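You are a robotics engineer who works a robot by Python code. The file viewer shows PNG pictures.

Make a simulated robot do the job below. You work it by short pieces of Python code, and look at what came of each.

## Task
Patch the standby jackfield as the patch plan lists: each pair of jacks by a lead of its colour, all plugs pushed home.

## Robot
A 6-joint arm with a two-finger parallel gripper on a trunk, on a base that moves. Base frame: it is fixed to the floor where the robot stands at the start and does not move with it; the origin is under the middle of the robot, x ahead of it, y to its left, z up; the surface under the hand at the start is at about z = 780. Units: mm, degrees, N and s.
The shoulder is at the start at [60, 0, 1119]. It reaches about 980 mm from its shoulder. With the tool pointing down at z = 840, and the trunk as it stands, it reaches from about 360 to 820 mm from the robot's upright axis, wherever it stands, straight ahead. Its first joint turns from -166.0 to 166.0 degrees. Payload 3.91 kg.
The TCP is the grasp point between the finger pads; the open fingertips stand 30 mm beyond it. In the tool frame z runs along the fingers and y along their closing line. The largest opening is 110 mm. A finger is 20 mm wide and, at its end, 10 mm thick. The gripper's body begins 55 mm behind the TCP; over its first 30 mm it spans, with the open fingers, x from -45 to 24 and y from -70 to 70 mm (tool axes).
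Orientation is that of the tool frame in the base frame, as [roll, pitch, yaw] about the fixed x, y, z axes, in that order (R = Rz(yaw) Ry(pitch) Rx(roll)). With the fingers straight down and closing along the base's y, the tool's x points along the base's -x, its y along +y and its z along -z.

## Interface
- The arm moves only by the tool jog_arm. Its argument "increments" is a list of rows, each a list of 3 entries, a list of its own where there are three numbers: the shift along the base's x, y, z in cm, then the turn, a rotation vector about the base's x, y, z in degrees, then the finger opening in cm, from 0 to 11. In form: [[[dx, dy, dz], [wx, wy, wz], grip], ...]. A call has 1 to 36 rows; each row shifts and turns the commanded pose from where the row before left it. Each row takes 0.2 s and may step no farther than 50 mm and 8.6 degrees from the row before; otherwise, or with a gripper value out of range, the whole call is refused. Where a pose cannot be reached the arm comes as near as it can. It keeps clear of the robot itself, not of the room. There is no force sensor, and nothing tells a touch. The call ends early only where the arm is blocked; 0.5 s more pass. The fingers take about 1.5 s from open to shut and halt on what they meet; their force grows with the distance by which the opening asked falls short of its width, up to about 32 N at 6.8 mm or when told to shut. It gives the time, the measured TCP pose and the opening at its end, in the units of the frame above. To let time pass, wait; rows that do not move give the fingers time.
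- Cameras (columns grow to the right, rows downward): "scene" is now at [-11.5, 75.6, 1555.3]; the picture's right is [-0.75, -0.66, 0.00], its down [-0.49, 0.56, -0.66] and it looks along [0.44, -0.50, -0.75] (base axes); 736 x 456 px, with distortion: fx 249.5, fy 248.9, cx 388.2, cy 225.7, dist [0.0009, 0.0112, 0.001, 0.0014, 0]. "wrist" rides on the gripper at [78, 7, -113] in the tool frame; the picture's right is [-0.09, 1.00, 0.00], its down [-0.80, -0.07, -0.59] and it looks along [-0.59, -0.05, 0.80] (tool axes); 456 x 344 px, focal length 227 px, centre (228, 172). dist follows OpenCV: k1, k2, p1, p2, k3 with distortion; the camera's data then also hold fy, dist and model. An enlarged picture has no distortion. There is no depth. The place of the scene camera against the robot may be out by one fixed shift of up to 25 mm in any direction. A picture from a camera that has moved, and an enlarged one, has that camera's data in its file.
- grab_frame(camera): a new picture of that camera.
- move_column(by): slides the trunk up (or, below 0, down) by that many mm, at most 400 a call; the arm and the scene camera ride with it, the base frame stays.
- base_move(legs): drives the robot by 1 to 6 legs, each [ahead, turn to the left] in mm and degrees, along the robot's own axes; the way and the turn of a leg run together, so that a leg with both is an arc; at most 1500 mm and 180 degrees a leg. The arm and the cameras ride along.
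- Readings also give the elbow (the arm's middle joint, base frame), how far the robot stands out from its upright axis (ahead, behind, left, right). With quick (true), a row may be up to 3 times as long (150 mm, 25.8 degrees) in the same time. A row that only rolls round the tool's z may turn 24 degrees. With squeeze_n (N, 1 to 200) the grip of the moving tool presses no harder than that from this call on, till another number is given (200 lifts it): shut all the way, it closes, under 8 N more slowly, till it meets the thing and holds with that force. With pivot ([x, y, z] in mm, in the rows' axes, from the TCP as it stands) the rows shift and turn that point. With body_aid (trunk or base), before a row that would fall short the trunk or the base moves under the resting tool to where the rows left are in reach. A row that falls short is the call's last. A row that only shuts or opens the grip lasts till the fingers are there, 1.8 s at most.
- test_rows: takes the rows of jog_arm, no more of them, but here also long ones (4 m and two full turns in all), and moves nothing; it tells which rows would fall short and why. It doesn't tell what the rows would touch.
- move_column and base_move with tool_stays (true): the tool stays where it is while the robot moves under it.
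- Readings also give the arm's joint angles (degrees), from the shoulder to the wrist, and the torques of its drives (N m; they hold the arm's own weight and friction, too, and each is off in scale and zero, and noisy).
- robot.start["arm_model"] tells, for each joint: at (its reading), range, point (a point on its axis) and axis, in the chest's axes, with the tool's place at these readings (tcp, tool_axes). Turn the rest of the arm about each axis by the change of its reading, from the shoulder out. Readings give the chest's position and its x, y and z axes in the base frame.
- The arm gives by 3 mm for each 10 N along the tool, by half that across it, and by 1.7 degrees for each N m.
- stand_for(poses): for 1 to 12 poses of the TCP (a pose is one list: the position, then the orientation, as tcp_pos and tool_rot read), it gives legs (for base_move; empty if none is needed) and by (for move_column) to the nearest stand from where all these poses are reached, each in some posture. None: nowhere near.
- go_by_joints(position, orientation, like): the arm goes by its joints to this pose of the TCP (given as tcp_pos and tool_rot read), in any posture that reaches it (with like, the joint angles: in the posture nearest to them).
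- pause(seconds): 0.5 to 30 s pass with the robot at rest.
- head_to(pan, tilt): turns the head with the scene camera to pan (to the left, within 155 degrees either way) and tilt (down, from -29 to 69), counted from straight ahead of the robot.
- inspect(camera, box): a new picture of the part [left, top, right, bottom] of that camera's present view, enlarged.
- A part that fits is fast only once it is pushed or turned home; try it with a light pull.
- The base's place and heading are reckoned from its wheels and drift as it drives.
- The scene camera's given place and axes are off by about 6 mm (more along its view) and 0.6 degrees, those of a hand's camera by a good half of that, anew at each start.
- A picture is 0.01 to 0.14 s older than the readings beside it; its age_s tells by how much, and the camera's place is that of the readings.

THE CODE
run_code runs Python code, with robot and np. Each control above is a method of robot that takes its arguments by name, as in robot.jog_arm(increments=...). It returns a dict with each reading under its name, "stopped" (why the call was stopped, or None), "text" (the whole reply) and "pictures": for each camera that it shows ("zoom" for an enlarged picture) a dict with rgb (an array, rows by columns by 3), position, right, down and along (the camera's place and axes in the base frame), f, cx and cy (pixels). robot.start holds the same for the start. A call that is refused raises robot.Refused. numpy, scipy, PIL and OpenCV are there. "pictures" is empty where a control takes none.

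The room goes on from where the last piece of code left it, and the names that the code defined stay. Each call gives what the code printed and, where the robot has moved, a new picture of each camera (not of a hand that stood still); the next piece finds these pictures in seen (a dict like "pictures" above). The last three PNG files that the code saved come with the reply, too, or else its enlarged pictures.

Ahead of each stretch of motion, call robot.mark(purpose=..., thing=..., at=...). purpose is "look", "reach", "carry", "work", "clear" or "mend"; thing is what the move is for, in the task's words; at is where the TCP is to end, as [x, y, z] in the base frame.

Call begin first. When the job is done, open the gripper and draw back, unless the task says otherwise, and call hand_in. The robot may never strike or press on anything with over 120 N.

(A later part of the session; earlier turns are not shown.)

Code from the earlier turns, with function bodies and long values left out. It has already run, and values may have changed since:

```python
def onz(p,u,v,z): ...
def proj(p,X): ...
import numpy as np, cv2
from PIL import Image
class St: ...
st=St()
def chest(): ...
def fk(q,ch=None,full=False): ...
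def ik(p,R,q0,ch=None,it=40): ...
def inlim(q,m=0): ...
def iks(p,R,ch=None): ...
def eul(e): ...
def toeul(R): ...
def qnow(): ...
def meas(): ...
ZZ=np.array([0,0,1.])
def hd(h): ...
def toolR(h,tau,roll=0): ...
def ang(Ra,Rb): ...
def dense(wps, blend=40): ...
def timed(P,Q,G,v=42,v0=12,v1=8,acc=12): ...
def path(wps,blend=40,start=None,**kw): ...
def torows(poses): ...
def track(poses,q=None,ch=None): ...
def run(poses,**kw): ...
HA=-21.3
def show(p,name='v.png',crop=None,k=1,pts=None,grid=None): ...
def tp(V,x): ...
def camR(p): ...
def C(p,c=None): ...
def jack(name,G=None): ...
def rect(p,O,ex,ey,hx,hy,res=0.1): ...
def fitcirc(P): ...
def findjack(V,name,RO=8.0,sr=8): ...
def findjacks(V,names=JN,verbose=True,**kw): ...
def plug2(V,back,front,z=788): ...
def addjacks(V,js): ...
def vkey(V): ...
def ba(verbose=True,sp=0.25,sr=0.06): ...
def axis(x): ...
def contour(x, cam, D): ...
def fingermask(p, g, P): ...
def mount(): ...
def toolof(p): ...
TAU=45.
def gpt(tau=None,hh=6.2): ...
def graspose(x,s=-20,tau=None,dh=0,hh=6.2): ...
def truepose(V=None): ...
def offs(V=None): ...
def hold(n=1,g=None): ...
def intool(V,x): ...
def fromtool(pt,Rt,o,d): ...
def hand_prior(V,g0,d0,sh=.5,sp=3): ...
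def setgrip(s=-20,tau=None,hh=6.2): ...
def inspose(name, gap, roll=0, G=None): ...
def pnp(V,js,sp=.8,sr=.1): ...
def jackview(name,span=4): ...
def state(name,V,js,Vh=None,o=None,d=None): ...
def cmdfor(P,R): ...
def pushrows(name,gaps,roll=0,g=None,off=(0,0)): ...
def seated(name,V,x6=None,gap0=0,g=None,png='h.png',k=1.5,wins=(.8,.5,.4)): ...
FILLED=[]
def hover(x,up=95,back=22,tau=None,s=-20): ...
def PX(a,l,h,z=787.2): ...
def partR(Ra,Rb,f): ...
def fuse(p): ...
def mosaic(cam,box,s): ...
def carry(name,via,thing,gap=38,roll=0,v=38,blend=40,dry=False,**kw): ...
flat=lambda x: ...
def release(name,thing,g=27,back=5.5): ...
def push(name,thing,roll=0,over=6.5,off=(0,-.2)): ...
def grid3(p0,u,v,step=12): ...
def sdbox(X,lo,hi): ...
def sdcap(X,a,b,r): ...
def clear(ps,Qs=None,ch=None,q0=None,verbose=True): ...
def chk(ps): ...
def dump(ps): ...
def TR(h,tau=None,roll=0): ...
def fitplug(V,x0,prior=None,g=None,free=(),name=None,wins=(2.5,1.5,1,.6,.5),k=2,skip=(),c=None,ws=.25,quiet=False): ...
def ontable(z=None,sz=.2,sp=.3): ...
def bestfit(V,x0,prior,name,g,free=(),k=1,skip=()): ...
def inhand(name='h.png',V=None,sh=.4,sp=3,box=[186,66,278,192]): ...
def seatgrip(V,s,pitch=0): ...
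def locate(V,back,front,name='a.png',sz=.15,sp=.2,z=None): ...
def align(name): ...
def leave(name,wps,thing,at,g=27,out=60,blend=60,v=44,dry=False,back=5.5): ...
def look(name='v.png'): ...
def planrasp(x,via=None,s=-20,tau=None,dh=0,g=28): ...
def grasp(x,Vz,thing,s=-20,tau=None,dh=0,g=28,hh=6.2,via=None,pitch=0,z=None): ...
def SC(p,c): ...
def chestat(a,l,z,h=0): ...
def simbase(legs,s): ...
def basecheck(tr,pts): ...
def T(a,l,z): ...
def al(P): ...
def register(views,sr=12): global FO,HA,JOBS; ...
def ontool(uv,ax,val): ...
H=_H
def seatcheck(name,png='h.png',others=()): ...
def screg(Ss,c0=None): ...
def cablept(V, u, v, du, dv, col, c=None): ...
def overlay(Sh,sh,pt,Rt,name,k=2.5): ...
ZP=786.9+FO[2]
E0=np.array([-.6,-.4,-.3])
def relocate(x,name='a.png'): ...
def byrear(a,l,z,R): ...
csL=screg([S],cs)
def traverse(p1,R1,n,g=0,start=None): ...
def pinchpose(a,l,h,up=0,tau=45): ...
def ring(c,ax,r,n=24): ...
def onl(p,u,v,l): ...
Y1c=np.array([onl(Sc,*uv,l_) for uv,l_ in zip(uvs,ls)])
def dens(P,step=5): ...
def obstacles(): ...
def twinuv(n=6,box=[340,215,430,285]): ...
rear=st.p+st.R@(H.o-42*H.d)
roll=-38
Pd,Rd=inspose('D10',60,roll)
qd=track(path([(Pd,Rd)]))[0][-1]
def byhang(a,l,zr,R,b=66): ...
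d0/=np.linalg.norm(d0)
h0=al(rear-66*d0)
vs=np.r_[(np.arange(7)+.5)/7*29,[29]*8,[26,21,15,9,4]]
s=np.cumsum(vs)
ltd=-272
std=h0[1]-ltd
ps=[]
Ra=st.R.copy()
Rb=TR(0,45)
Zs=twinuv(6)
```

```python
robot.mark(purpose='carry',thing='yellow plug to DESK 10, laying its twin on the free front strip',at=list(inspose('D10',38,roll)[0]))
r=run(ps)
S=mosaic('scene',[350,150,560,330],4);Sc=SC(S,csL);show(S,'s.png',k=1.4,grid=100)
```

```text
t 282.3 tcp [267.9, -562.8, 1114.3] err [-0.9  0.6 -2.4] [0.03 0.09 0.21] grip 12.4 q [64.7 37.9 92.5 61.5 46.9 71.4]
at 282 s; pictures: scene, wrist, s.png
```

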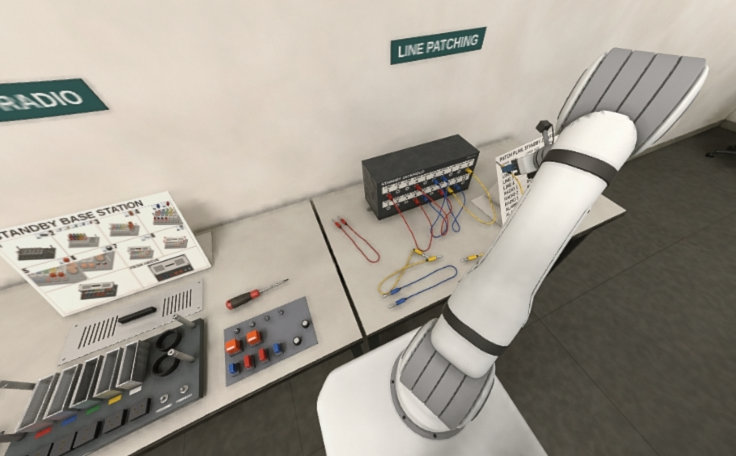

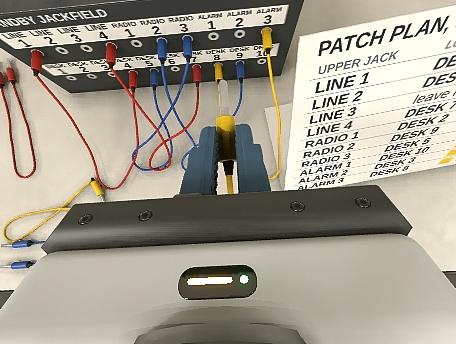

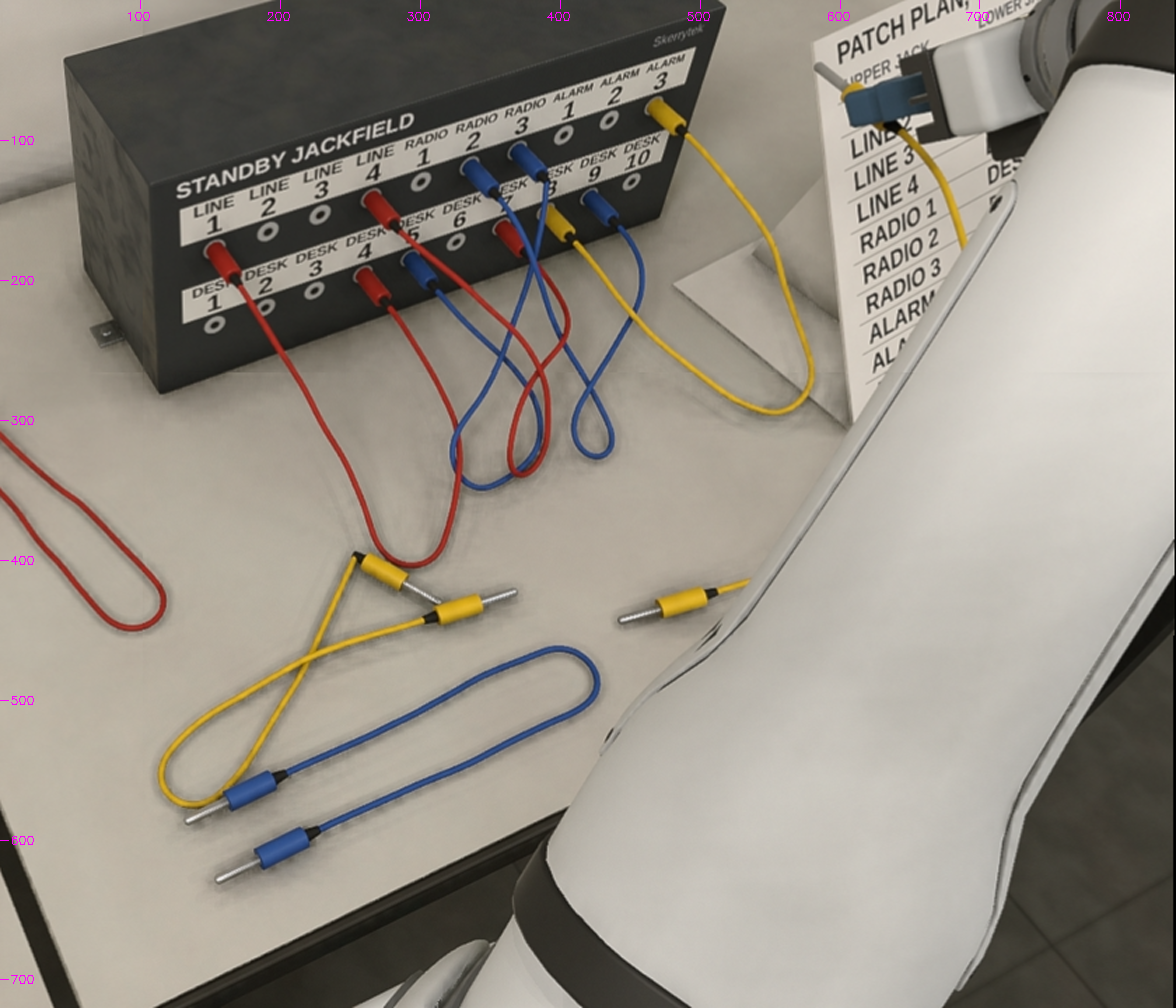

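```python
V=look();show(V,'v.png',pts=proj(C(V),Y1c),grid=100)
print('twin',al(onz(Sc,470,433,787.3)),al(onz(Sc,503,426,787.3)))
P,R=inspose('D10',38,roll)
via=[(byrear(480,-452,950,partR(st.R,R,.55)),partR(st.R,R,.55)),(byrear(540,-486,858,partR(st.R,R,.95)),partR(st.R,R,.95))]
ps=carry('D10',via,'',roll=roll,dry=True,blend=50,v=34)
```

```text
twin [ 347.2  -302.45  786.87] [ 339.98 -336.24  786.87]
rows 13 ikerr 0.00 inlim True min|q6| 24 maxdq [ 1.  4.  6. 12.  5. 13.] qend [ 49.  75.  69. 141.  24. -21.]
 clear: ['strand/body 3@12', 'card/body 13@9', 'plugs/finger 22@12', 'strand/finger 24@9', 'd8/body 30@12']
[ 499.32 -440.22 1086.48] [ 288.68 -436.78 1252.55] [64. 38. 93. 63. 45. 69.]
[ 506.62 -441.85 1067.43] [ 296.02 -430.5  1233.19] [63. 40. 94. 67. 42. 64.]
[ 517.91 -444.38 1038.09] [ 307.36 -420.84 1202.63] [62. 42. 95. 74. 37. 54.]
[ 529.19 -446.89 1008.85] [ 318.7  -411.28 1171.29] [60. 45. 96. 83. 33. 42.]
[ 540.77 -449.75  979.87] [ 330.34 -402.25 1139.31] [59. 48. 96. 94. 30. 29.]
[ 553.91 -454.61  951.84] [ 343.54 -395.44 1107.4 ] [ 57.  52.  95. 106.  29.  16.]
[ 568.66 -461.63  925.07] [ 358.36 -391.16 1075.94] [ 56.  56.  93. 117.  28.   3.]
[ 584.77 -470.56  899.65] [ 374.52 -389.29 1045.08] [ 55.  60.  90. 127.  28.  -8.]
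[ 602.64 -480.89  876.02] [ 392.45 -390.04 1015.74] [ 53.  64.  86. 135.  29. -17.]
[ 624.63 -492.39  856.73] [ 414.48 -394.41  991.63] [ 52.  69.  80. 140.  28. -22.]
[ 646.67 -503.21  844.01] [ 436.55 -401.1   975.85] [ 51.  73.  74. 141.  26. -23.]
[ 662.73 -505.6   841.18] [ 452.62 -402.94  972.6 ] [ 50.  74.  70. 141.  24. -22.]
[ 668.29 -505.59  840.73] [ 458.17 -402.94  972.15] [ 49.  75.  69. 141.  24. -21.]
at 282 s; pictures: v.png
```

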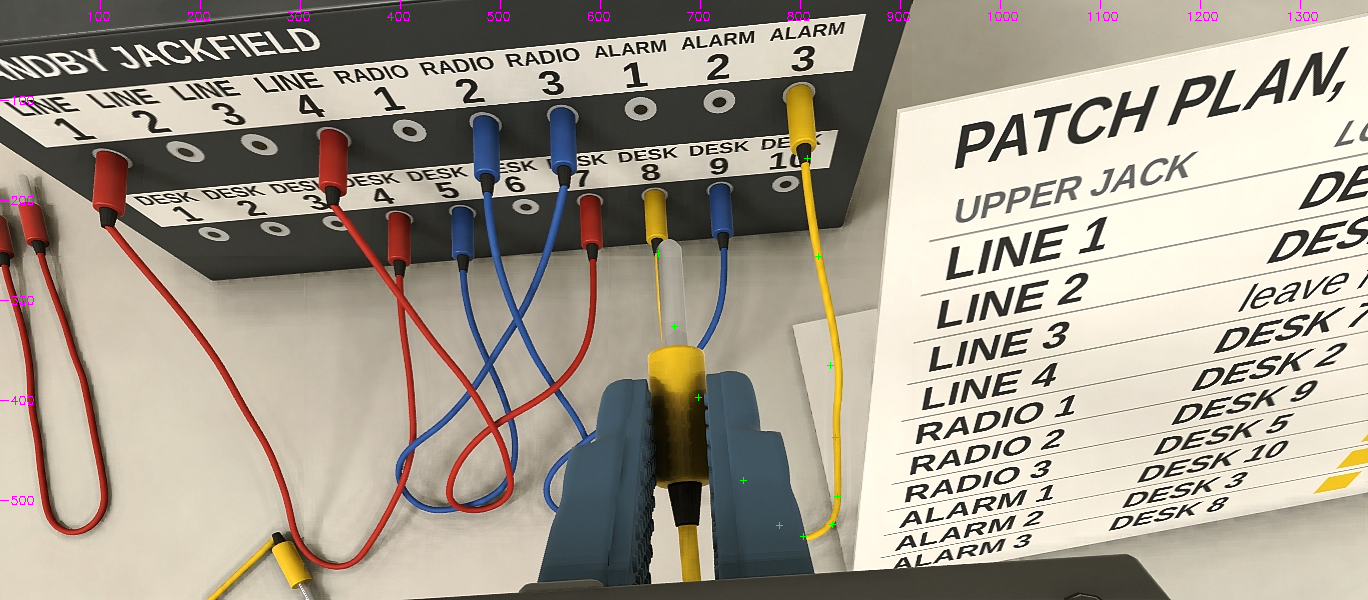

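```python
carry('D10',via,'yellow plug to DESK 10',roll=roll,blend=50,v=34)
align('D10');V=look()
S=mosaic('scene',[350,150,560,330],4);Sc=SC(S,csL);show(S,'s.png',k=1.2,grid=100)
```

```text
rows 13 ikerr 0.00 inlim True min|q6| 24 maxdq [ 1.  4.  6. 12.  5. 13.] qend [ 49.  75.  69. 141.  24. -21.]
 clear: ['strand/body 3@12', 'card/body 13@9', 'plugs/finger 22@12', 'strand/finger 24@9', 'd8/body 30@12']
t 285.3 tcp [411.5, -673.7, 856.9] err [-0.2 -0.3 -1.2] [ 0.13  0.09 -0.03] grip 12.4 q [ 49.2  74.8  68.9 140.2  23.3 -20.7]
plug [ 638.23 -505.73  839.55] head 0.90 pitch 0.73 [] good 65/71
 in hand: front [10.66 -0.23 40.27] tilt 46.34 yaw -0.27 change of tip [ 0.84 -0.2  -0.41]
 pnp n 1 shift [-0.54 -0.87  0.21] turn [-0.01  0.01  0.01] rms 0.00
 jacks ['D10']
 tip vs jack (in,left,up) [-8.21 -0.01 -0.28] front [-38.21  -0.44  -0.66] axis yaw 0.82 pitch 0.72 true-cmd [-0.92 -1.32 -1.06] [ 0.12  0.05 -0.  ]
at 285 s; pictures: scene, wrist, h.png, v.png, s.png
```

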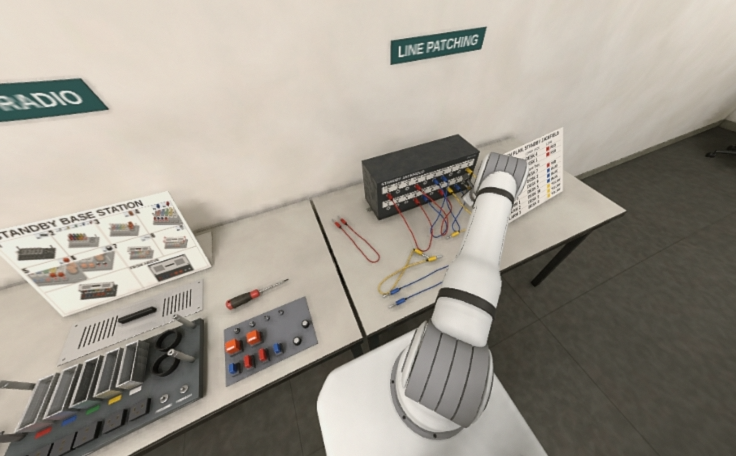

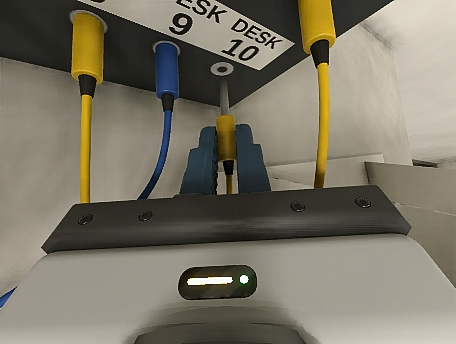

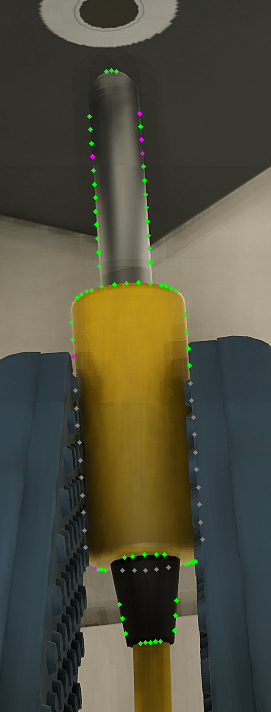

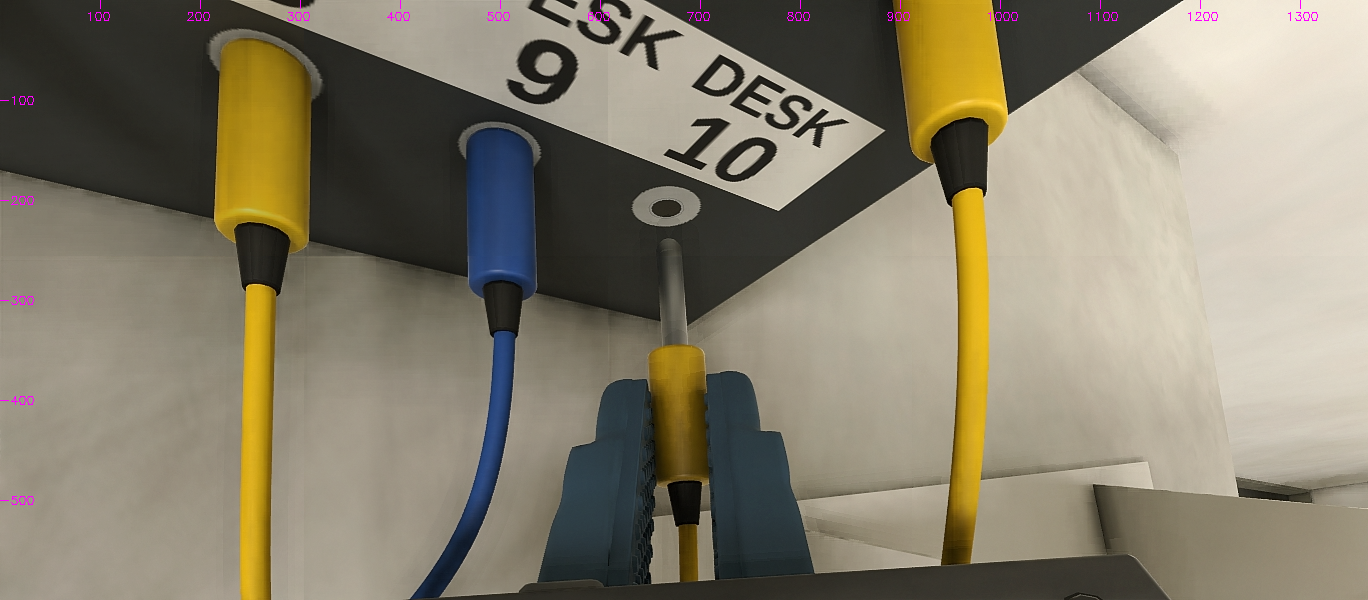

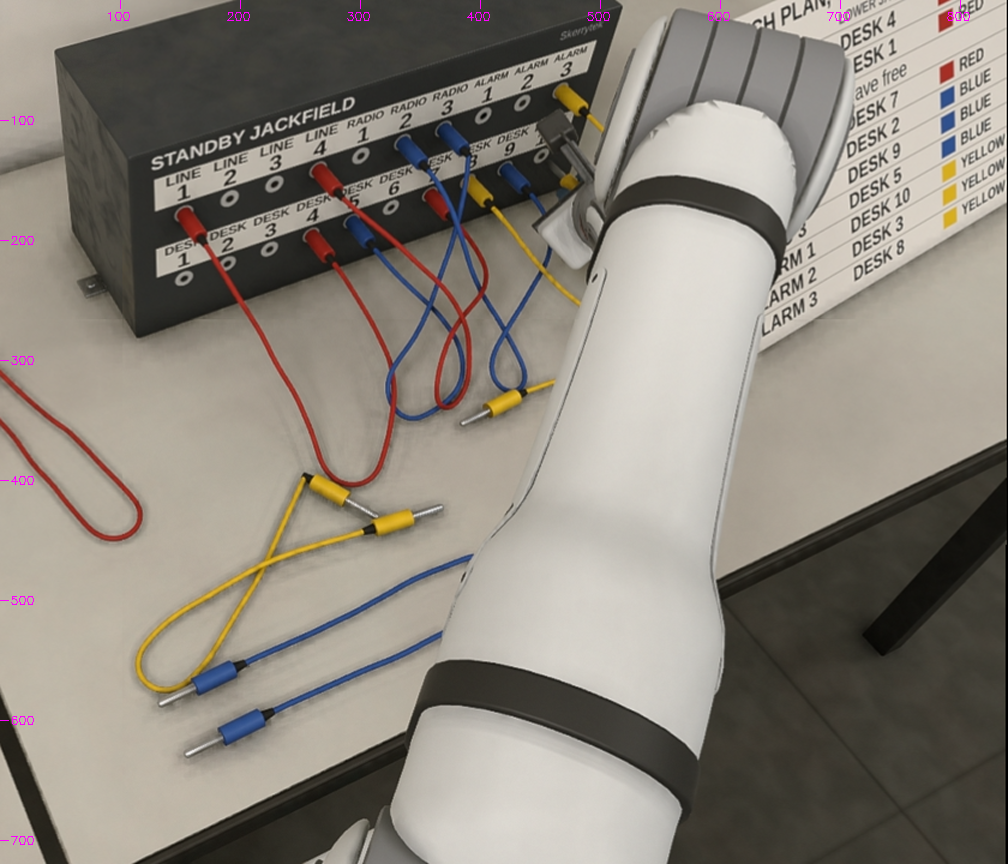

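```python
V=push('D10','push yellow plug into DESK 10',roll=roll,over=8.5)
show(V,'v.png',k=0.6,grid=200)
S=mosaic('scene',[400,180,510,280],6);Sc=SC(S,csL);show(S,'s.png',k=1.4,grid=50)
```

```text
t 287.7 tcp [447.8, -687.4, 858.3] err [-8.4  1.5 -0.6] [ 0.48  0.47 -0.16] grip 12.4 q [ 46.   77.7  60.8 139.5  16.5 -17. ]
 pnp n 1 shift [ 0.4  -0.2   0.61] turn [0.01 0.   0.  ] rms 0.00
plug [ 676.47 -506.13  840.44] head -0.07 pitch 0.12 [] good 24/24
  D10 GAP -0.60 by hand -0.56 ['U9'] true-cmd [-8.62 -1.07 -0.6 ] torques [-10.92, -31.34, 0.19, -11.24, -0.07, 3.16, -0.04]
at 288 s; pictures: scene, wrist, h.png, v.png, s.png
```

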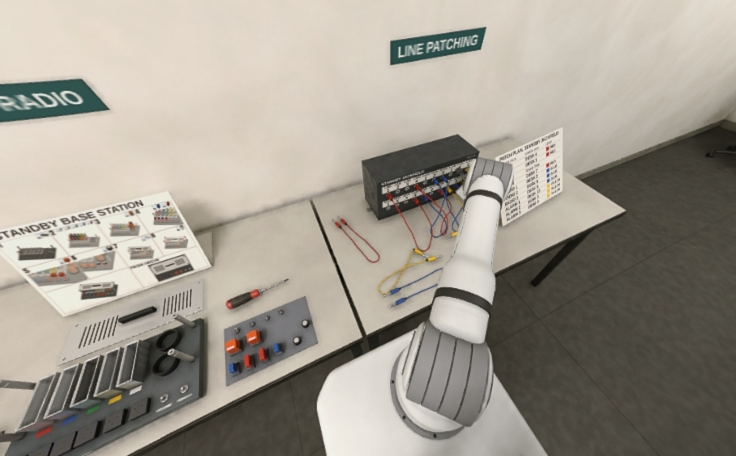

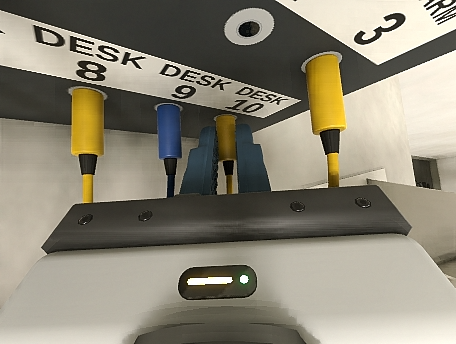

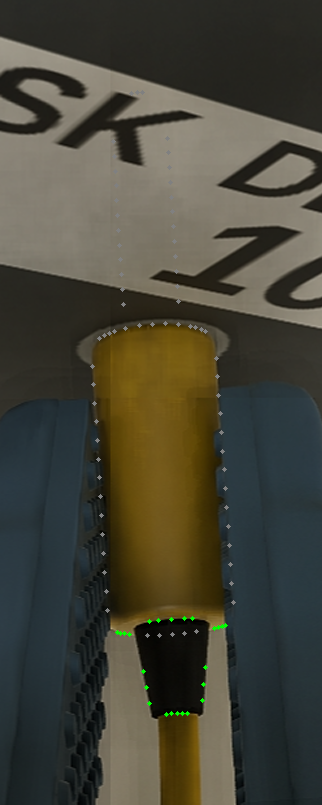

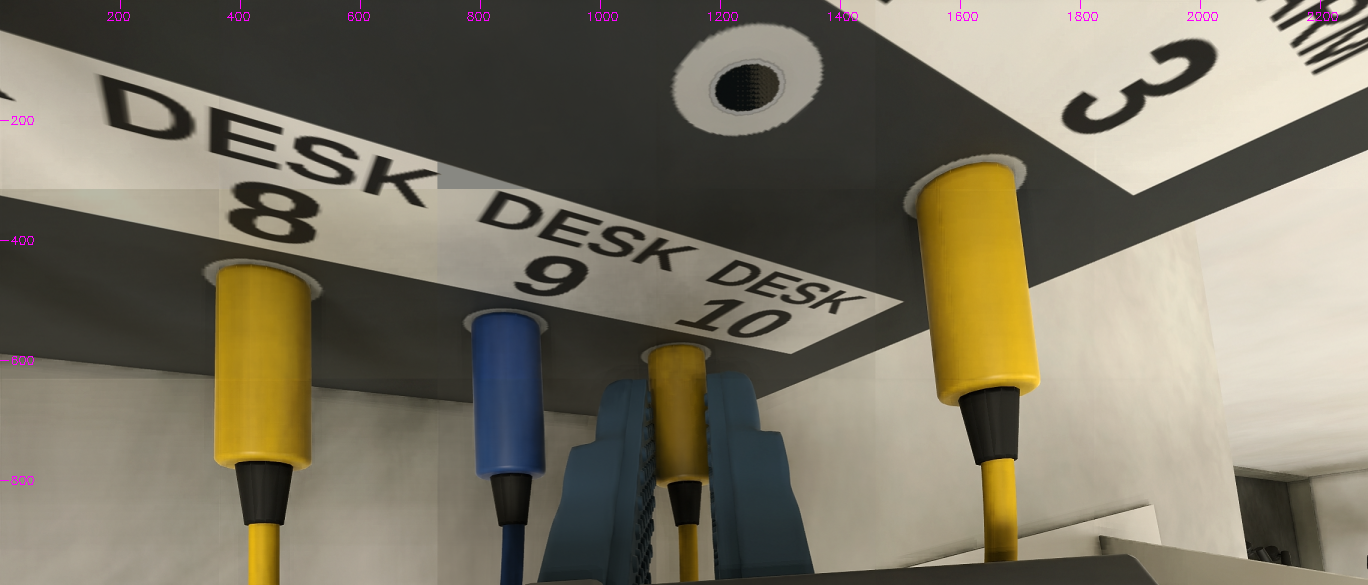

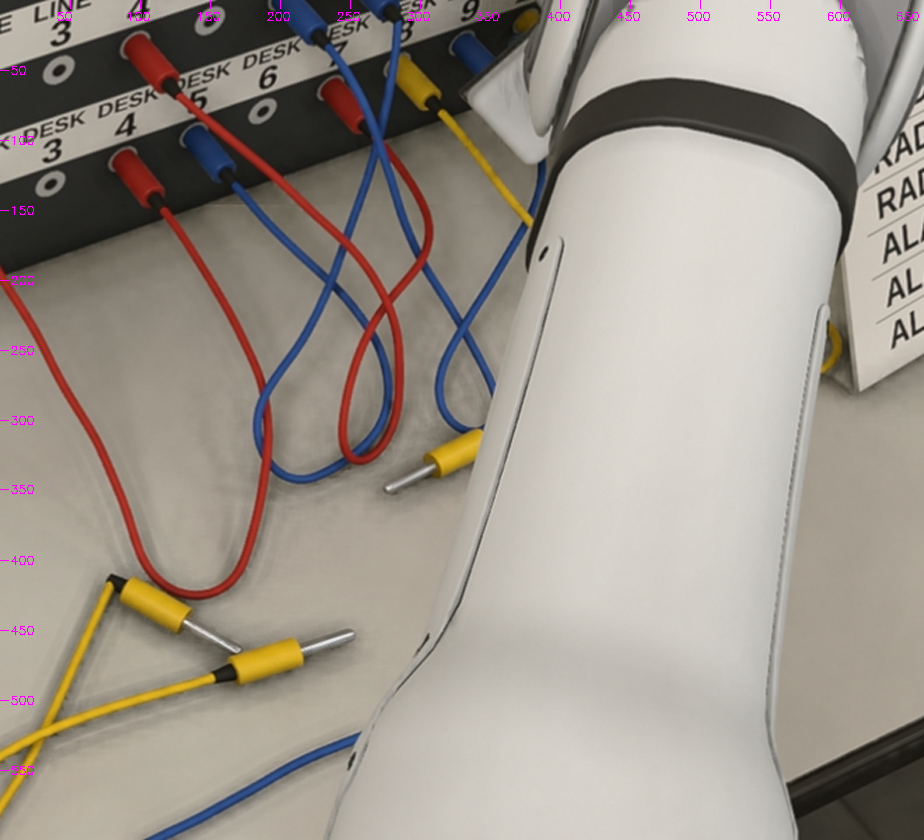

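```python
FILLED.append('D10');EXTRA={}
f_=onz(Sc,308,333,787.3);t_=onz(Sc,277,350,787.3);d_=t_-f_;h_=np.degrees(np.arctan2(d_[1],d_[0]))-HA;print(al(f_),al(t_),h_)
x=PX(*al(f_)[:2],h_)
Hs=(H.o.copy(),H.d.copy(),H.g.copy())
for tau in (45,40,35,30):
  for dh in (0,-10):
    P,R=graspose(x,-20,tau,dh)
    pp=path([(T(520,-430,930),TR(20,40)),(P+70*ZZ,R),(P,R)]);Qs,E=track(pp)
    print(tau,dh,np.round(Qs[-1]),'err %.1f'%E.max(),all(inlim(q,2) for q in Qs),[('%s/%s %.0f'%(*k,v)) for v,k,i in clear(pp[-6:],Qs[-6:],verbose=False)[:3]])
  setgrip(-20,tau);pp=[(*inspose('U8',gp,0),13) for gp in (38,0)];Qs,_=track(pp);print('  U8',np.round(Qs[-1]));clear(pp,Qs)
H.o,H.d,H.g=Hs
```

```text
[ 466.01 -310.38  786.87] [ 462.84 -282.72  786.87] 96.53272380297338
45 0 [52. 93. 29. 22. 98. 26.] err 0.0 True ['card/wrist -9', 'card/fore -4', 'table/body 37']
45 -10 [53. 88. 40. 27. 89. 30.] err 0.0 True ['card/wrist 8', 'card/fore 13', 'table/body 37']
  U8 [47. 67. 65. 67. 35. 79.]
 clear: ['box/finger 8@1', 'plugs/finger 17@1', 'card/body 40@0']
40 0 [51. 87. 41. 20. 88. 25.] err 0.0 True ['card/wrist 8', 'card/fore 13', 'table/body 44']
40 -10 [53. 84. 48. 25. 81. 29.] err 0.0 True ['card/wrist 22', 'card/fore 27', 'table/body 44']
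  U8 [48. 67. 67. 79. 36. 68.]
 clear: ['box/finger 8@1', 'plugs/finger 16@1', 'card/body 41@0']
35 0 [50. 82. 50. 18. 79. 24.] err 0.0 True ['card/wrist 26', 'card/fore 31', 'table/body 51']
35 -10 [52. 80. 55. 23. 74. 29.] err 0.0 True ['card/wrist 37', 'card/fore 42', 'table/body 51']
  U8 [49. 68. 68. 89. 39. 58.]
 clear: ['box/finger 9@1', 'plugs/finger 16@1', 'card/body 41@1']
30 0 [49. 78. 57. 17. 72. 24.] err 0.0 True ['card/wrist 44', 'card/fore 49', 'table/body 58']
30 -10 [51. 76. 61. 21. 67. 30.] err 0.0 True ['card/wrist 53', 'table/body 58', 'card/fore 58']
  U8 [50. 69. 69. 97. 42. 50.]
 clear: ['box/finger 8@1', 'plugs/finger 15@1', 'card/body 41@1']
at 288 s; pictures: none, as the robot has not moved
```

```python
Ph,Rh=hover(x,up=68,back=18,tau=35)
wps=[(T(520,-425,935),partR(st.R,TR(25,38),.8),22),(Ph,Rh,24)]
ps=leave('D10',wps,'',Ph,g=19,back=7.8,out=50,dry=True,blend=70,v=46)
```

```text
rows 20 ikerr 0.00 inlim True min|q6| 17 maxdq [ 2.  4.  6. 25.  8. 24.] qend [51. 76. 50. 18. 85. 25.]
 clear: ['plugs/finger -7@0', 'box/finger 6@0', 'plugs/body 18@0', 'card/body 25@5', 'box/cam 29@0', 'card/wrist 32@19', 'card/fore 37@19', 'plugs/cam 37@0']
 clear: ['plugs/finger 5@0', 'card/body 25@2', 'box/finger 29@0', 'card/wrist 32@16', 'card/fore 37@16']
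0 [ 642. -492.  858.] [ 500. -400.  975.] [ 46.  78.  61. 140.  17. -17.]
1 [ 642. -492.  858.] [ 500. -400.  975.] [ 46.  78.  61. 140.  17. -17.]
2 [ 635. -487.  864.] [ 493. -395.  980.] [ 46.  76.  64. 142.  18. -20.]
3 [ 620. -477.  876.] [ 478. -386.  993.] [ 47.  72.  70. 145.  21. -23.]
4 [ 598. -465.  891.] [ 456. -390. 1019.] [ 48.  68.  76. 128.  21.  -8.]
5 [ 574. -452.  905.] [ 433. -402. 1046.] [ 51.  64.  79. 102.  23.  16.]
6 [ 555. -443.  916.] [ 418. -418. 1066.] [53. 62. 79. 81. 28. 35.]
7 [ 536. -433.  925.] [ 405. -435. 1083.] [54. 61. 78. 67. 35. 48.]
8 [ 522. -423.  929.] [ 398. -451. 1090.] [56. 62. 76. 57. 43. 53.]
9 [ 513. -415.  927.] [ 398. -463. 1090.] [56. 63. 73. 51. 50. 53.]
10 [ 508. -408.  921.] [ 403. -471. 1086.] [56. 64. 70. 47. 55. 51.]
11 [ 503. -401.  915.] [ 411. -478. 1081.] [56. 66. 67. 42. 60. 48.]
12 [ 498. -394.  910.] [ 419. -483. 1077.] [56. 68. 63. 38. 65. 45.]
13 [ 493. -387.  904.] [ 430. -487. 1072.] [55. 70. 60. 34. 69. 42.]
14 [ 488. -380.  898.] [ 442. -488. 1066.] [54. 72. 57. 30. 74. 39.]
15 [ 483. -373.  892.] [ 454. -486. 1061.] [53. 73. 55. 27. 78. 35.]
16 [ 478. -366.  887.] [ 467. -483. 1055.] [52. 75. 52. 23. 81. 31.]
17 [ 474. -361.  883.] [ 476. -478. 1051.] [52. 76. 51. 20. 83. 28.]
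18 [ 472. -358.  880.] [ 482. -475. 1048.] [51. 76. 50. 18. 84. 26.]
19 [ 471. -357.  879.] [ 485. -474. 1047.] [51. 76. 50. 18. 85. 25.]
at 288 s; pictures: none, as the robot has not moved
```

```python
leave('D10',wps,'second plug of the yellow lead in DESK 10',graspose(x,-20,35)[0],g=19,back=7.8,out=50,blend=70,v=46)
V=look()
S=mosaic('scene',[400,160,520,280],6);Sc=SC(S,csL);show(S,'s.png',k=1.2,grid=50)
```

```text
rows 20 ikerr 0.00 inlim True min|q6| 17 maxdq [ 2.  4.  6. 25.  8. 24.] qend [51. 76. 50. 18. 85. 25.]
 clear: ['plugs/finger -7@0', 'box/finger 6@0', 'plugs/body 18@0', 'card/body 25@5', 'box/cam 29@0', 'card/wrist 32@19', 'card/fore 37@19', 'plugs/cam 37@0']
 clear: ['plugs/finger 5@0', 'card/body 25@2', 'box/finger 29@0', 'card/wrist 32@16', 'card/fore 37@16']
t 292.3 tcp [334.9, -499.9, 878.7] err [-1.3  0.6 -1. ] [-0.21 -0.03  0.02] grip 24.0 q [51.1 75.9 51.1 17.7 83.9 25. ]
at 292 s; pictures: scene, wrist, v.png, s.png
```

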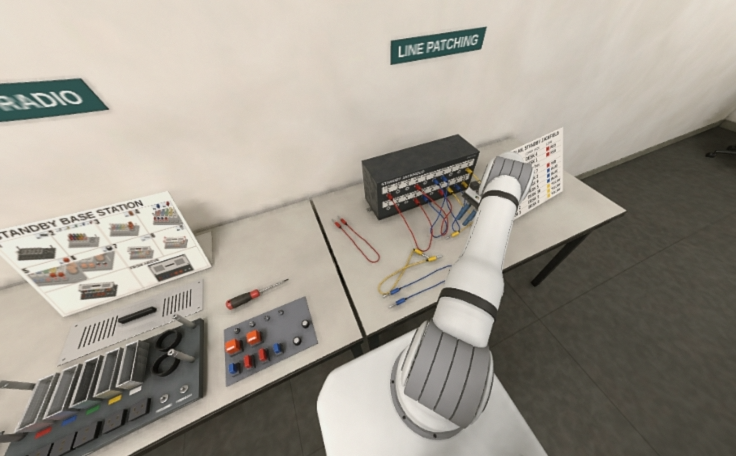

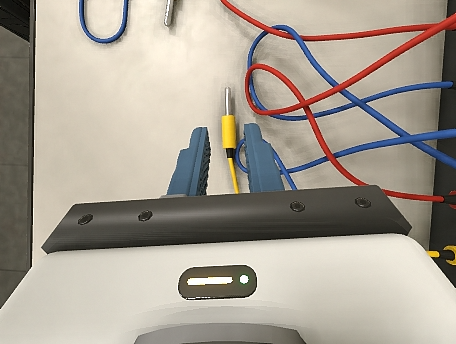

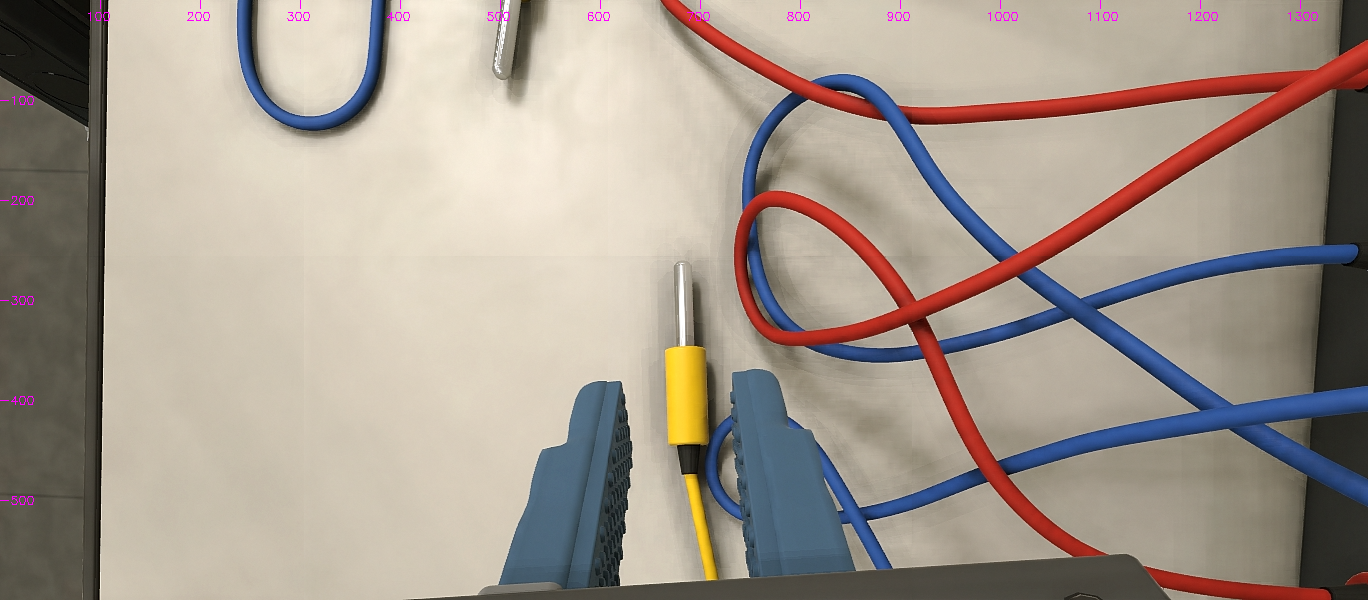

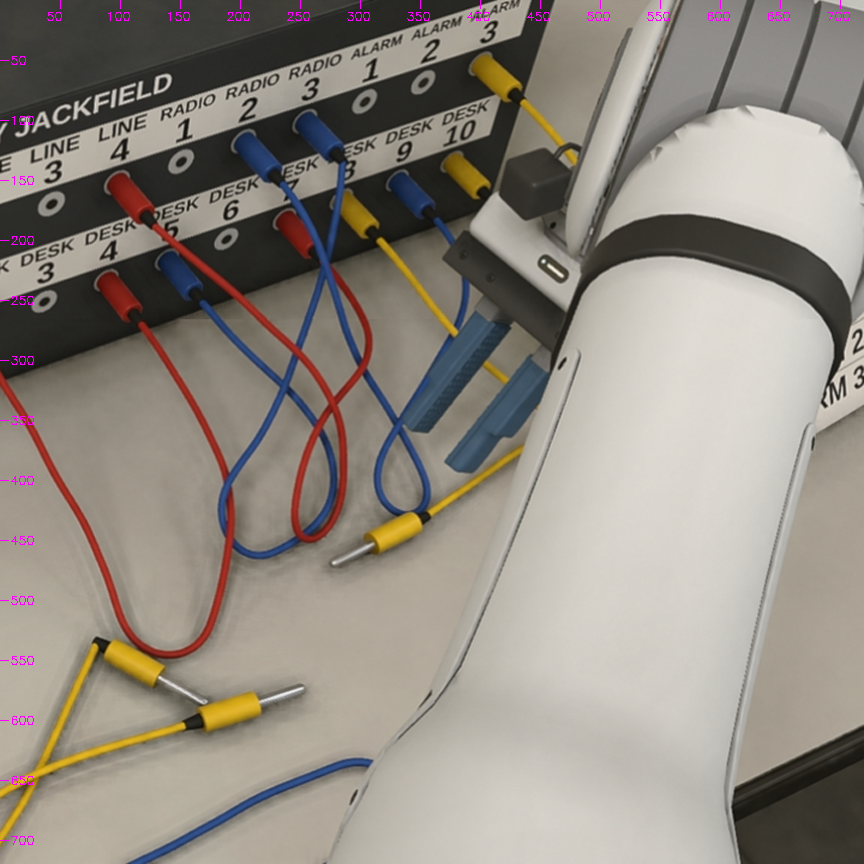

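```python
x,Vz=locate(V,(687,443),(686,348))
p=C(V)
for uv in [(712,440),(722,422),(735,414),(800,420),(752,312),(790,345)]:
    X=onz(p,*uv,784)-x[:3];print(uv,'s %.1f right %.1f'%(X@hd(x[3]),X@hd(x[3]-90)))
def grasp2(x,Vz,thing,s=-20,tau=None,dh=0,g=28,hh=6.2,fwd=0,side=0,dry=False,via=None):
    x=np.array(x[:5]);x[4]=0;x[2]=ZP
    P,R=graspose(x,s,tau,dh,hh);e,Re=offs(Vz)
    if ang(R,st.R)>25: e=(e+E0)/2;Re=np.eye(3)
    e[2]=np.clip(e[2],-.5,.5)
    Pc=P-e;Rc=Re.T@R;o=fwd*hd(x[3])+side*hd(x[3]+90)
    ps=path((via or [])+[(Pc+32*ZZ+o,Rc,g),(Pc+o+.7*ZZ,Rc,g)],blend=30,v=40,v1=5,acc=9)+[(Pc+o*.5+.2*ZZ,Rc,g),(Pc,Rc,g)];chk(ps)
    if dry:return ps
    robot.mark(purpose='reach',thing=thing,at=list(P))
    r=run(ps+[(Pc,Rc,g),(Pc,Rc,0)])
    setgrip(s,tau,hh)
    seatgrip(mosaic('wrist',[186,66,278,192],6),s,0)
ps=grasp2(x,Vz,'',s=-19.5,tau=35,g=22,fwd=7,dry=True)
```

```text
plug [ 465.39 -310.14  786.86] head 94.54 pitch 0.01 [] good 88/92
(712, 440) s -30.6 right 8.2
(722, 422) s -24.5 right 11.8
(735, 414) s -21.9 right 16.3
(800, 420) s -24.8 right 38.5
(752, 312) s 12.5 right 23.2
(790, 345) s 0.8 right 35.8
rows 7 ikerr 0.00 inlim True min|q6| 76 maxdq [0. 2. 2. 1. 3. 0.] qend [51. 81. 52. 19. 78. 25.]
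 clear: ['card/wrist 28@6', 'card/fore 33@6']
at 292 s; pictures: a.png
```

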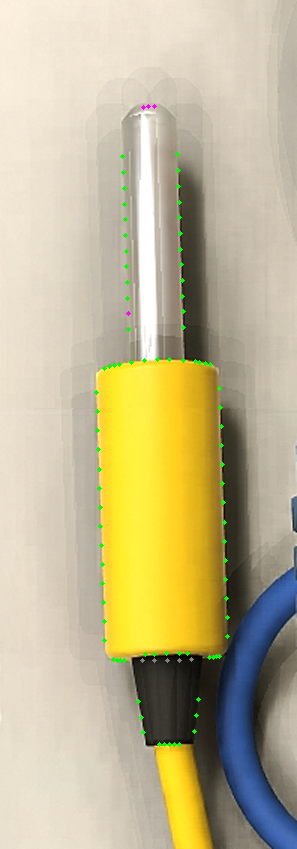

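```python
grasp2(x,Vz,'second plug of the yellow lead in DESK 10',s=-19.5,tau=35,g=22,fwd=6)
V=look()
```

```text
rows 7 ikerr 0.00 inlim True min|q6| 77 maxdq [0. 2. 2. 1. 3. 0.] qend [51. 81. 52. 19. 78. 25.]
 clear: ['card/wrist 28@6', 'card/fore 33@6']
t 294.6 tcp [339.0, -482.1, 810.9] err [-0.8  0.6 -1. ] [0.16 0.08 0.29] grip 12.9 q [50.7 81.2 51.6 19.2 78.  24.9]
plug [ 465.48 -311.89  786.48] head 93.60 pitch 0.02 [28.43] good 74/83
 in hand [ 8.23  0.25 35.47] [0.82 0.02 0.57] grip point [-7.73 -0.13 24.28] plug z 786.9 ls 28.43
at 295 s; pictures: scene, wrist, h.png, v.png
```

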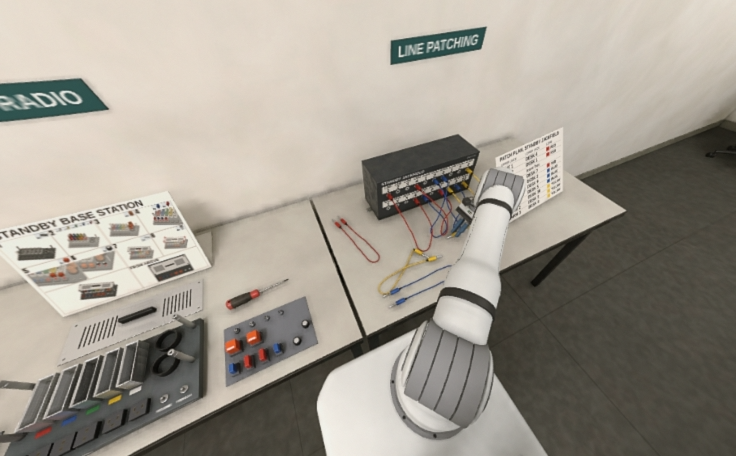

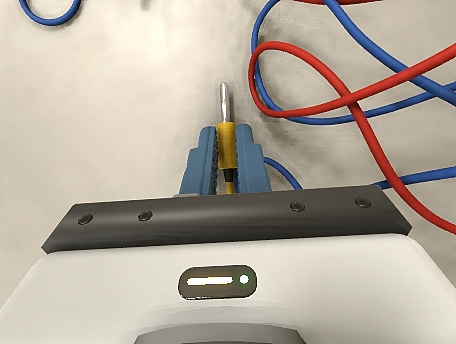

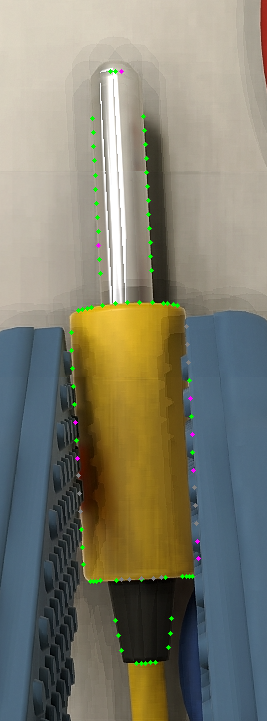

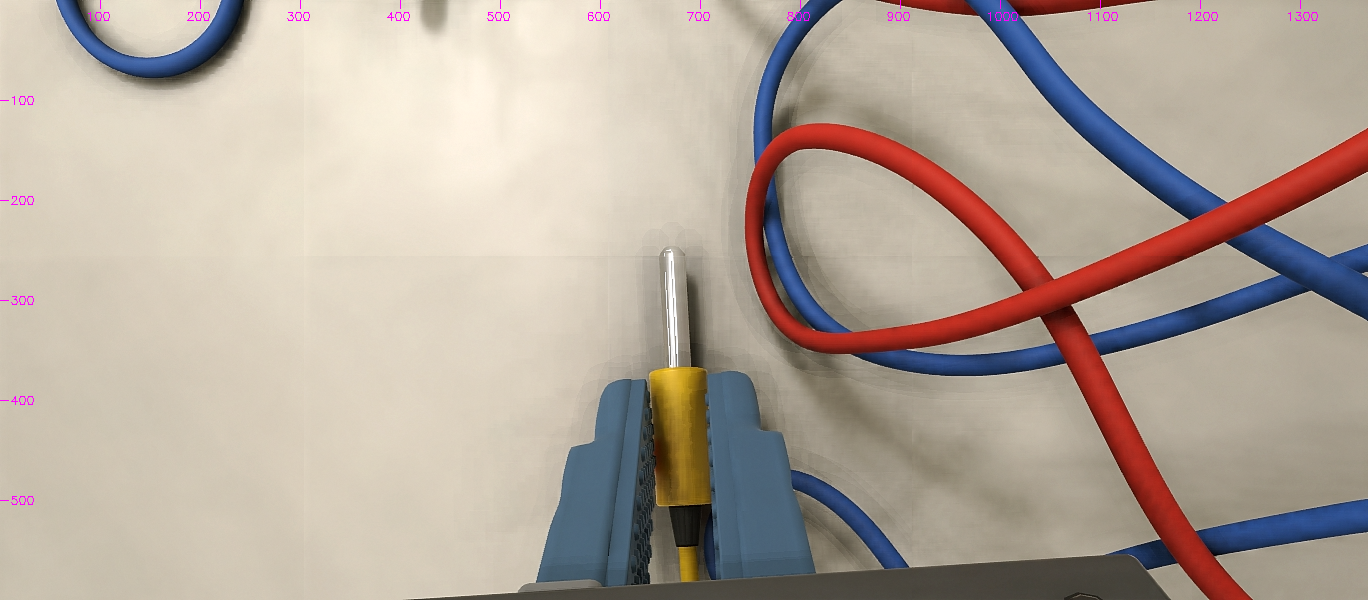

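```python
roll=0
P,R=inspose('U8',38,0)
p1=st.p+45*ZZ-8*hd(HA)
ps=path([(p1,st.R)],v=25,v0=8,v1=8,acc=8);chk(ps)
robot.mark(purpose='carry',thing='yellow plug to ALARM 1',at=list(P))
r=run(ps);V=look()
```

```text
rows 4 ikerr 0.00 inlim True min|q6| 78 maxdq [0. 2. 2. 0. 0. 0.] qend [51. 75. 58. 19. 78. 25.]
 clear: ['card/wrist 31@0', 'card/fore 36@0']
t 295.9 tcp [331.2, -480.7, 856.4] err [-1.1 -0.8 -0.5] [0.09 0.18 0.45] grip 12.9 q [51.2 74.8 57.8 18.9 78.3 24.5]
at 296 s; pictures: scene, wrist, v.png
```

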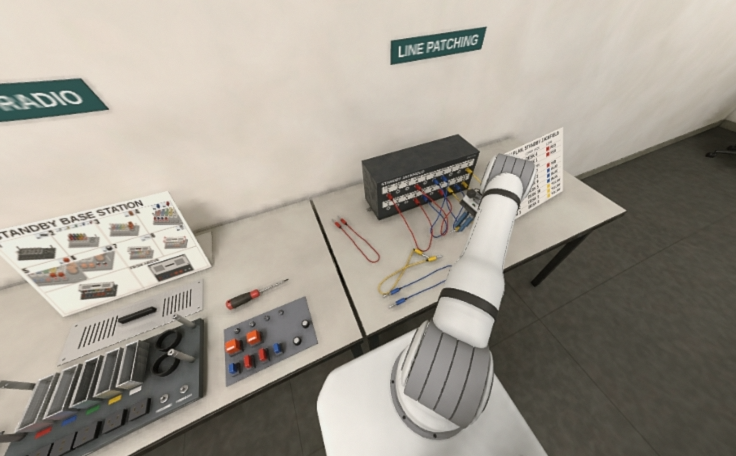

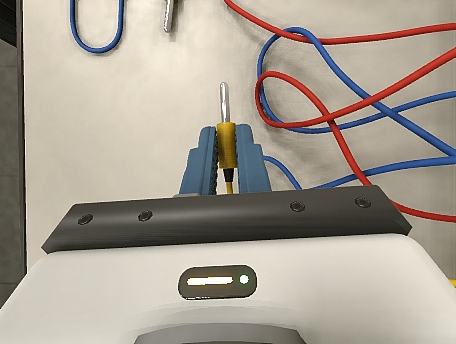

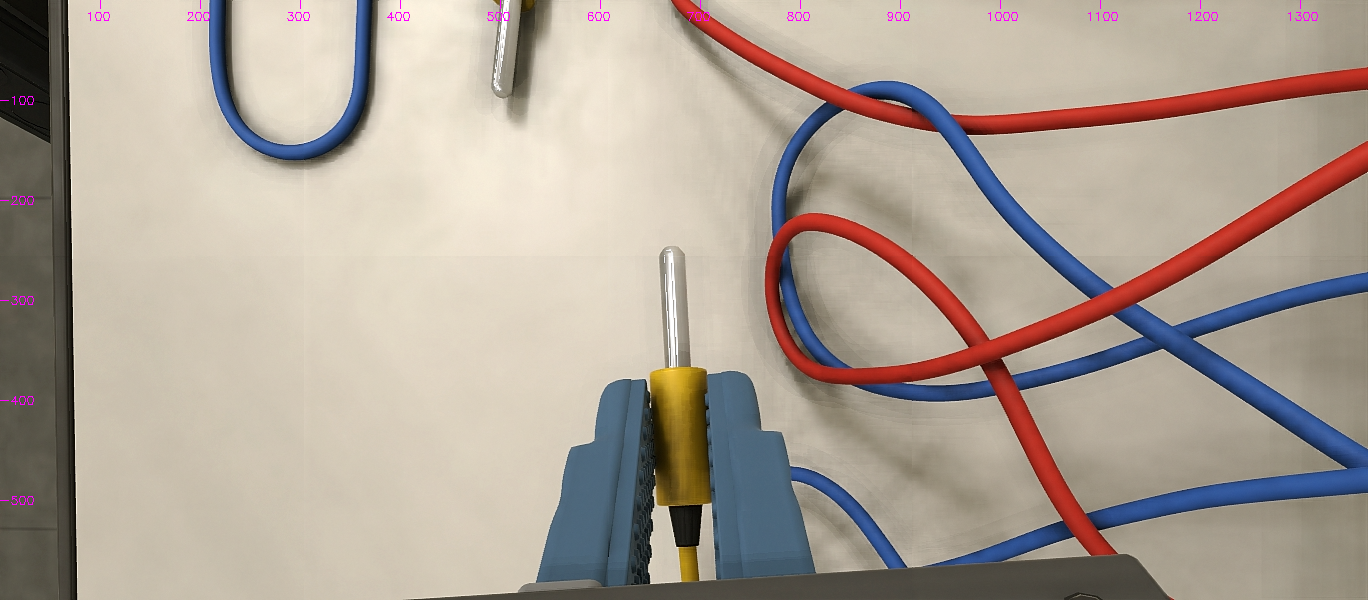

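```python
via=[(T(470,-372,925),partR(st.R,R,.4)),(T(535,-415,945),partR(st.R,R,.92))]
ps=carry('U8',via,'',dry=True,blend=60,v=42)
```

```text
rows 17 ikerr 0.00 inlim True min|q6| 35 maxdq [2. 2. 4. 3. 4. 8.] qend [48. 64. 66. 49. 36. 93.]
 clear: ['plugs/finger 25@16', 'card/body 38@16', 'box/finger 40@16']
[ 459.05 -283.6   835.2 ] [ 466.17 -458.02 1027.57] [52. 74. 59. 20. 78. 26.]
[ 463.65 -286.84  841.96] [ 459.57 -461.37 1034.32] [52. 73. 60. 21. 77. 28.]
[ 470.75 -292.3   852.41] [ 449.41 -465.6  1044.74] [53. 72. 61. 24. 75. 31.]
[ 479.4  -299.81  865.32] [ 437.05 -469.24 1057.61] [54. 70. 64. 27. 73. 35.]
[ 487.84 -308.15  878.22] [ 425.11 -471.17 1070.49] [55. 67. 66. 30. 71. 39.]
[ 496.69 -317.29  890.18] [ 414.5  -471.45 1082.43] [56. 65. 68. 33. 68. 43.]
[ 507.61 -327.2   898.89] [ 407.21 -470.2  1091.11] [56. 64. 70. 36. 65. 47.]
[ 520.58 -337.82  904.24] [ 403.46 -467.51 1096.44] [56. 63. 72. 39. 62. 51.]
[ 534.77 -349.09  907.23] [ 402.69 -463.52 1099.42] [56. 62. 73. 42. 58. 55.]
[ 548.38 -360.9   910.13] [ 403.31 -458.37 1102.31] [56. 61. 74. 45. 55. 59.]
[ 561.28 -373.19  913.03] [ 405.39 -452.23 1105.2 ] [55. 60. 75. 48. 51. 64.]
[ 573.4  -385.86  915.92] [ 409.04 -445.28 1108.09] [55. 60. 76. 50. 46. 68.]
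[ 588.82 -398.66  918.51] [ 418.43 -437.58 1110.68] [54. 59. 77. 52. 42. 73.]
[ 617.27 -411.24  920.02] [ 443.41 -429.08 1112.2 ] [52. 60. 75. 53. 38. 81.]
[ 644.78 -418.44  920.07] [ 470.09 -423.58 1112.25] [49. 62. 71. 51. 35. 88.]
[ 662.34 -419.74  919.09] [ 487.6  -422.51 1111.27] [48. 63. 68. 49. 35. 92.]
[ 668.19 -419.73  918.62] [ 493.45 -422.5  1110.8 ] [48. 64. 66. 49. 36. 93.]
at 296 s; pictures: none, as the robot has not moved
```

```python
def setgrip(s=-20,tau=None,hh=6.2):
    t=np.radians(TAU if tau is None else tau);H.g=gpt(tau,hh);H.d=np.array([np.cos(t),0,np.sin(t)]);H.o=H.g-s*H.d
setgrip(-19.5,35,6.2);print(H.o,H.d,H.g)
seatgrip(H.V,-19.5,0)
Vh,o,d=inhand(name='b.png',sp=.8)
pp=[(*inspose('U8',gp,0),13) for gp in (38,0,-1)];Qs,_=track(path(pp[:1]));Qs,_=track(pp,Qs[-1]);print(np.round(Qs));clear(pp,Qs)
print('finger corner behind barrel front',(H.o-np.array([10,0,30]))@H.d)
```

```text
[ 9.53  0.   36.11] [0.82 0.   0.57] [-6.44  0.   24.92]
plug [ 465.5  -311.9   786.57] head 93.61 pitch 0.02 [29.6] good 73/83
 in hand [ 8.28  0.28 35.39] [0.82 0.02 0.57] grip point [-7.69 -0.1  24.19] plug z 787.0 ls 29.60
plug [ 457.37 -312.61  831.45] head 93.80 pitch 0.28 [] good 80/86
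 in hand: front [ 8.28  0.21 35.42] tilt 55.25 yaw 0.95 change of tip [ 0.08 -0.15 -0.08]
[[ 48.  64.  66.  49.  36.  93.]
 [ 46.  68.  58.  44.  38. 101.]
 [ 46.  68.  57.  44.  38. 102.]]
 clear: ['box/finger 2@2', 'plugs/finger 18@2', 'card/body 38@0', 'box/body 38@2']
finger corner behind barrel front 1.6860879920073986
at 296 s; pictures: h.png, b.png
```

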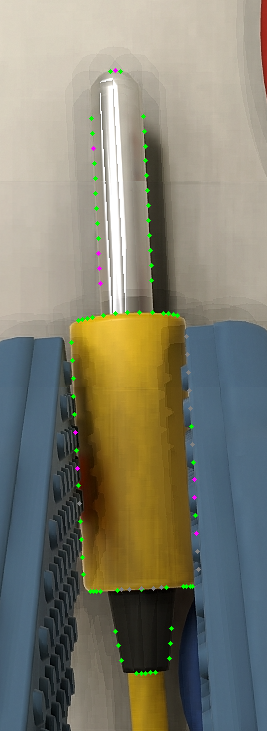

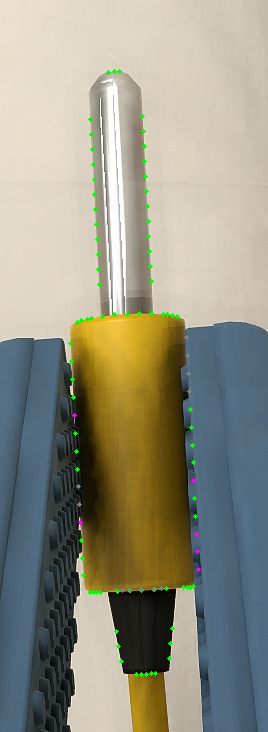

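```python
P,R=inspose('U8',38,0)
via=[(T(462,-385,935),partR(st.R,R,.4)),(T(520,-420,952),partR(st.R,R,.92))]
carry('U8',via,'yellow plug to ALARM 1',blend=60,v=42)
align('U8');V=look()
```

```text
rows 17 ikerr 0.00 inlim True min|q6| 35 maxdq [3. 2. 4. 3. 5. 8.] qend [48. 64. 66. 49. 36. 93.]
 clear: ['plugs/finger 25@16', 'card/body 38@16', 'box/finger 40@16']
t 299.7 tcp [444.4, -607.6, 942.8] err [-0.6  0.8 -0.5] [-0.06 -0.16 -0.07] grip 12.8 q [47.9 63.7 66.8 49.2 35.3 92.8]
plug [ 637.01 -417.5   918.09] head 0.76 pitch 0.94 [] good 84/86
 in hand: front [ 8.37  0.06 35.28] tilt 55.71 yaw 0.41 change of tip [ 0.31 -0.58 -0.42]
 pnp n 3 shift [ 0.13 -0.91  0.45] turn [ 0.01  0.04 -0.04] rms 0.04
 jacks ['U5', 'U8', 'U9']
 tip vs jack (in,left,up) [-8.63  2.24  0.72] front [-38.62   1.85   0.22] axis yaw 0.74 pitch 0.94 true-cmd [-1.14  1.02 -0.31] [ 0.02 -0.21  0.04]
at 300 s; pictures: scene, wrist, h.png, v.png
```

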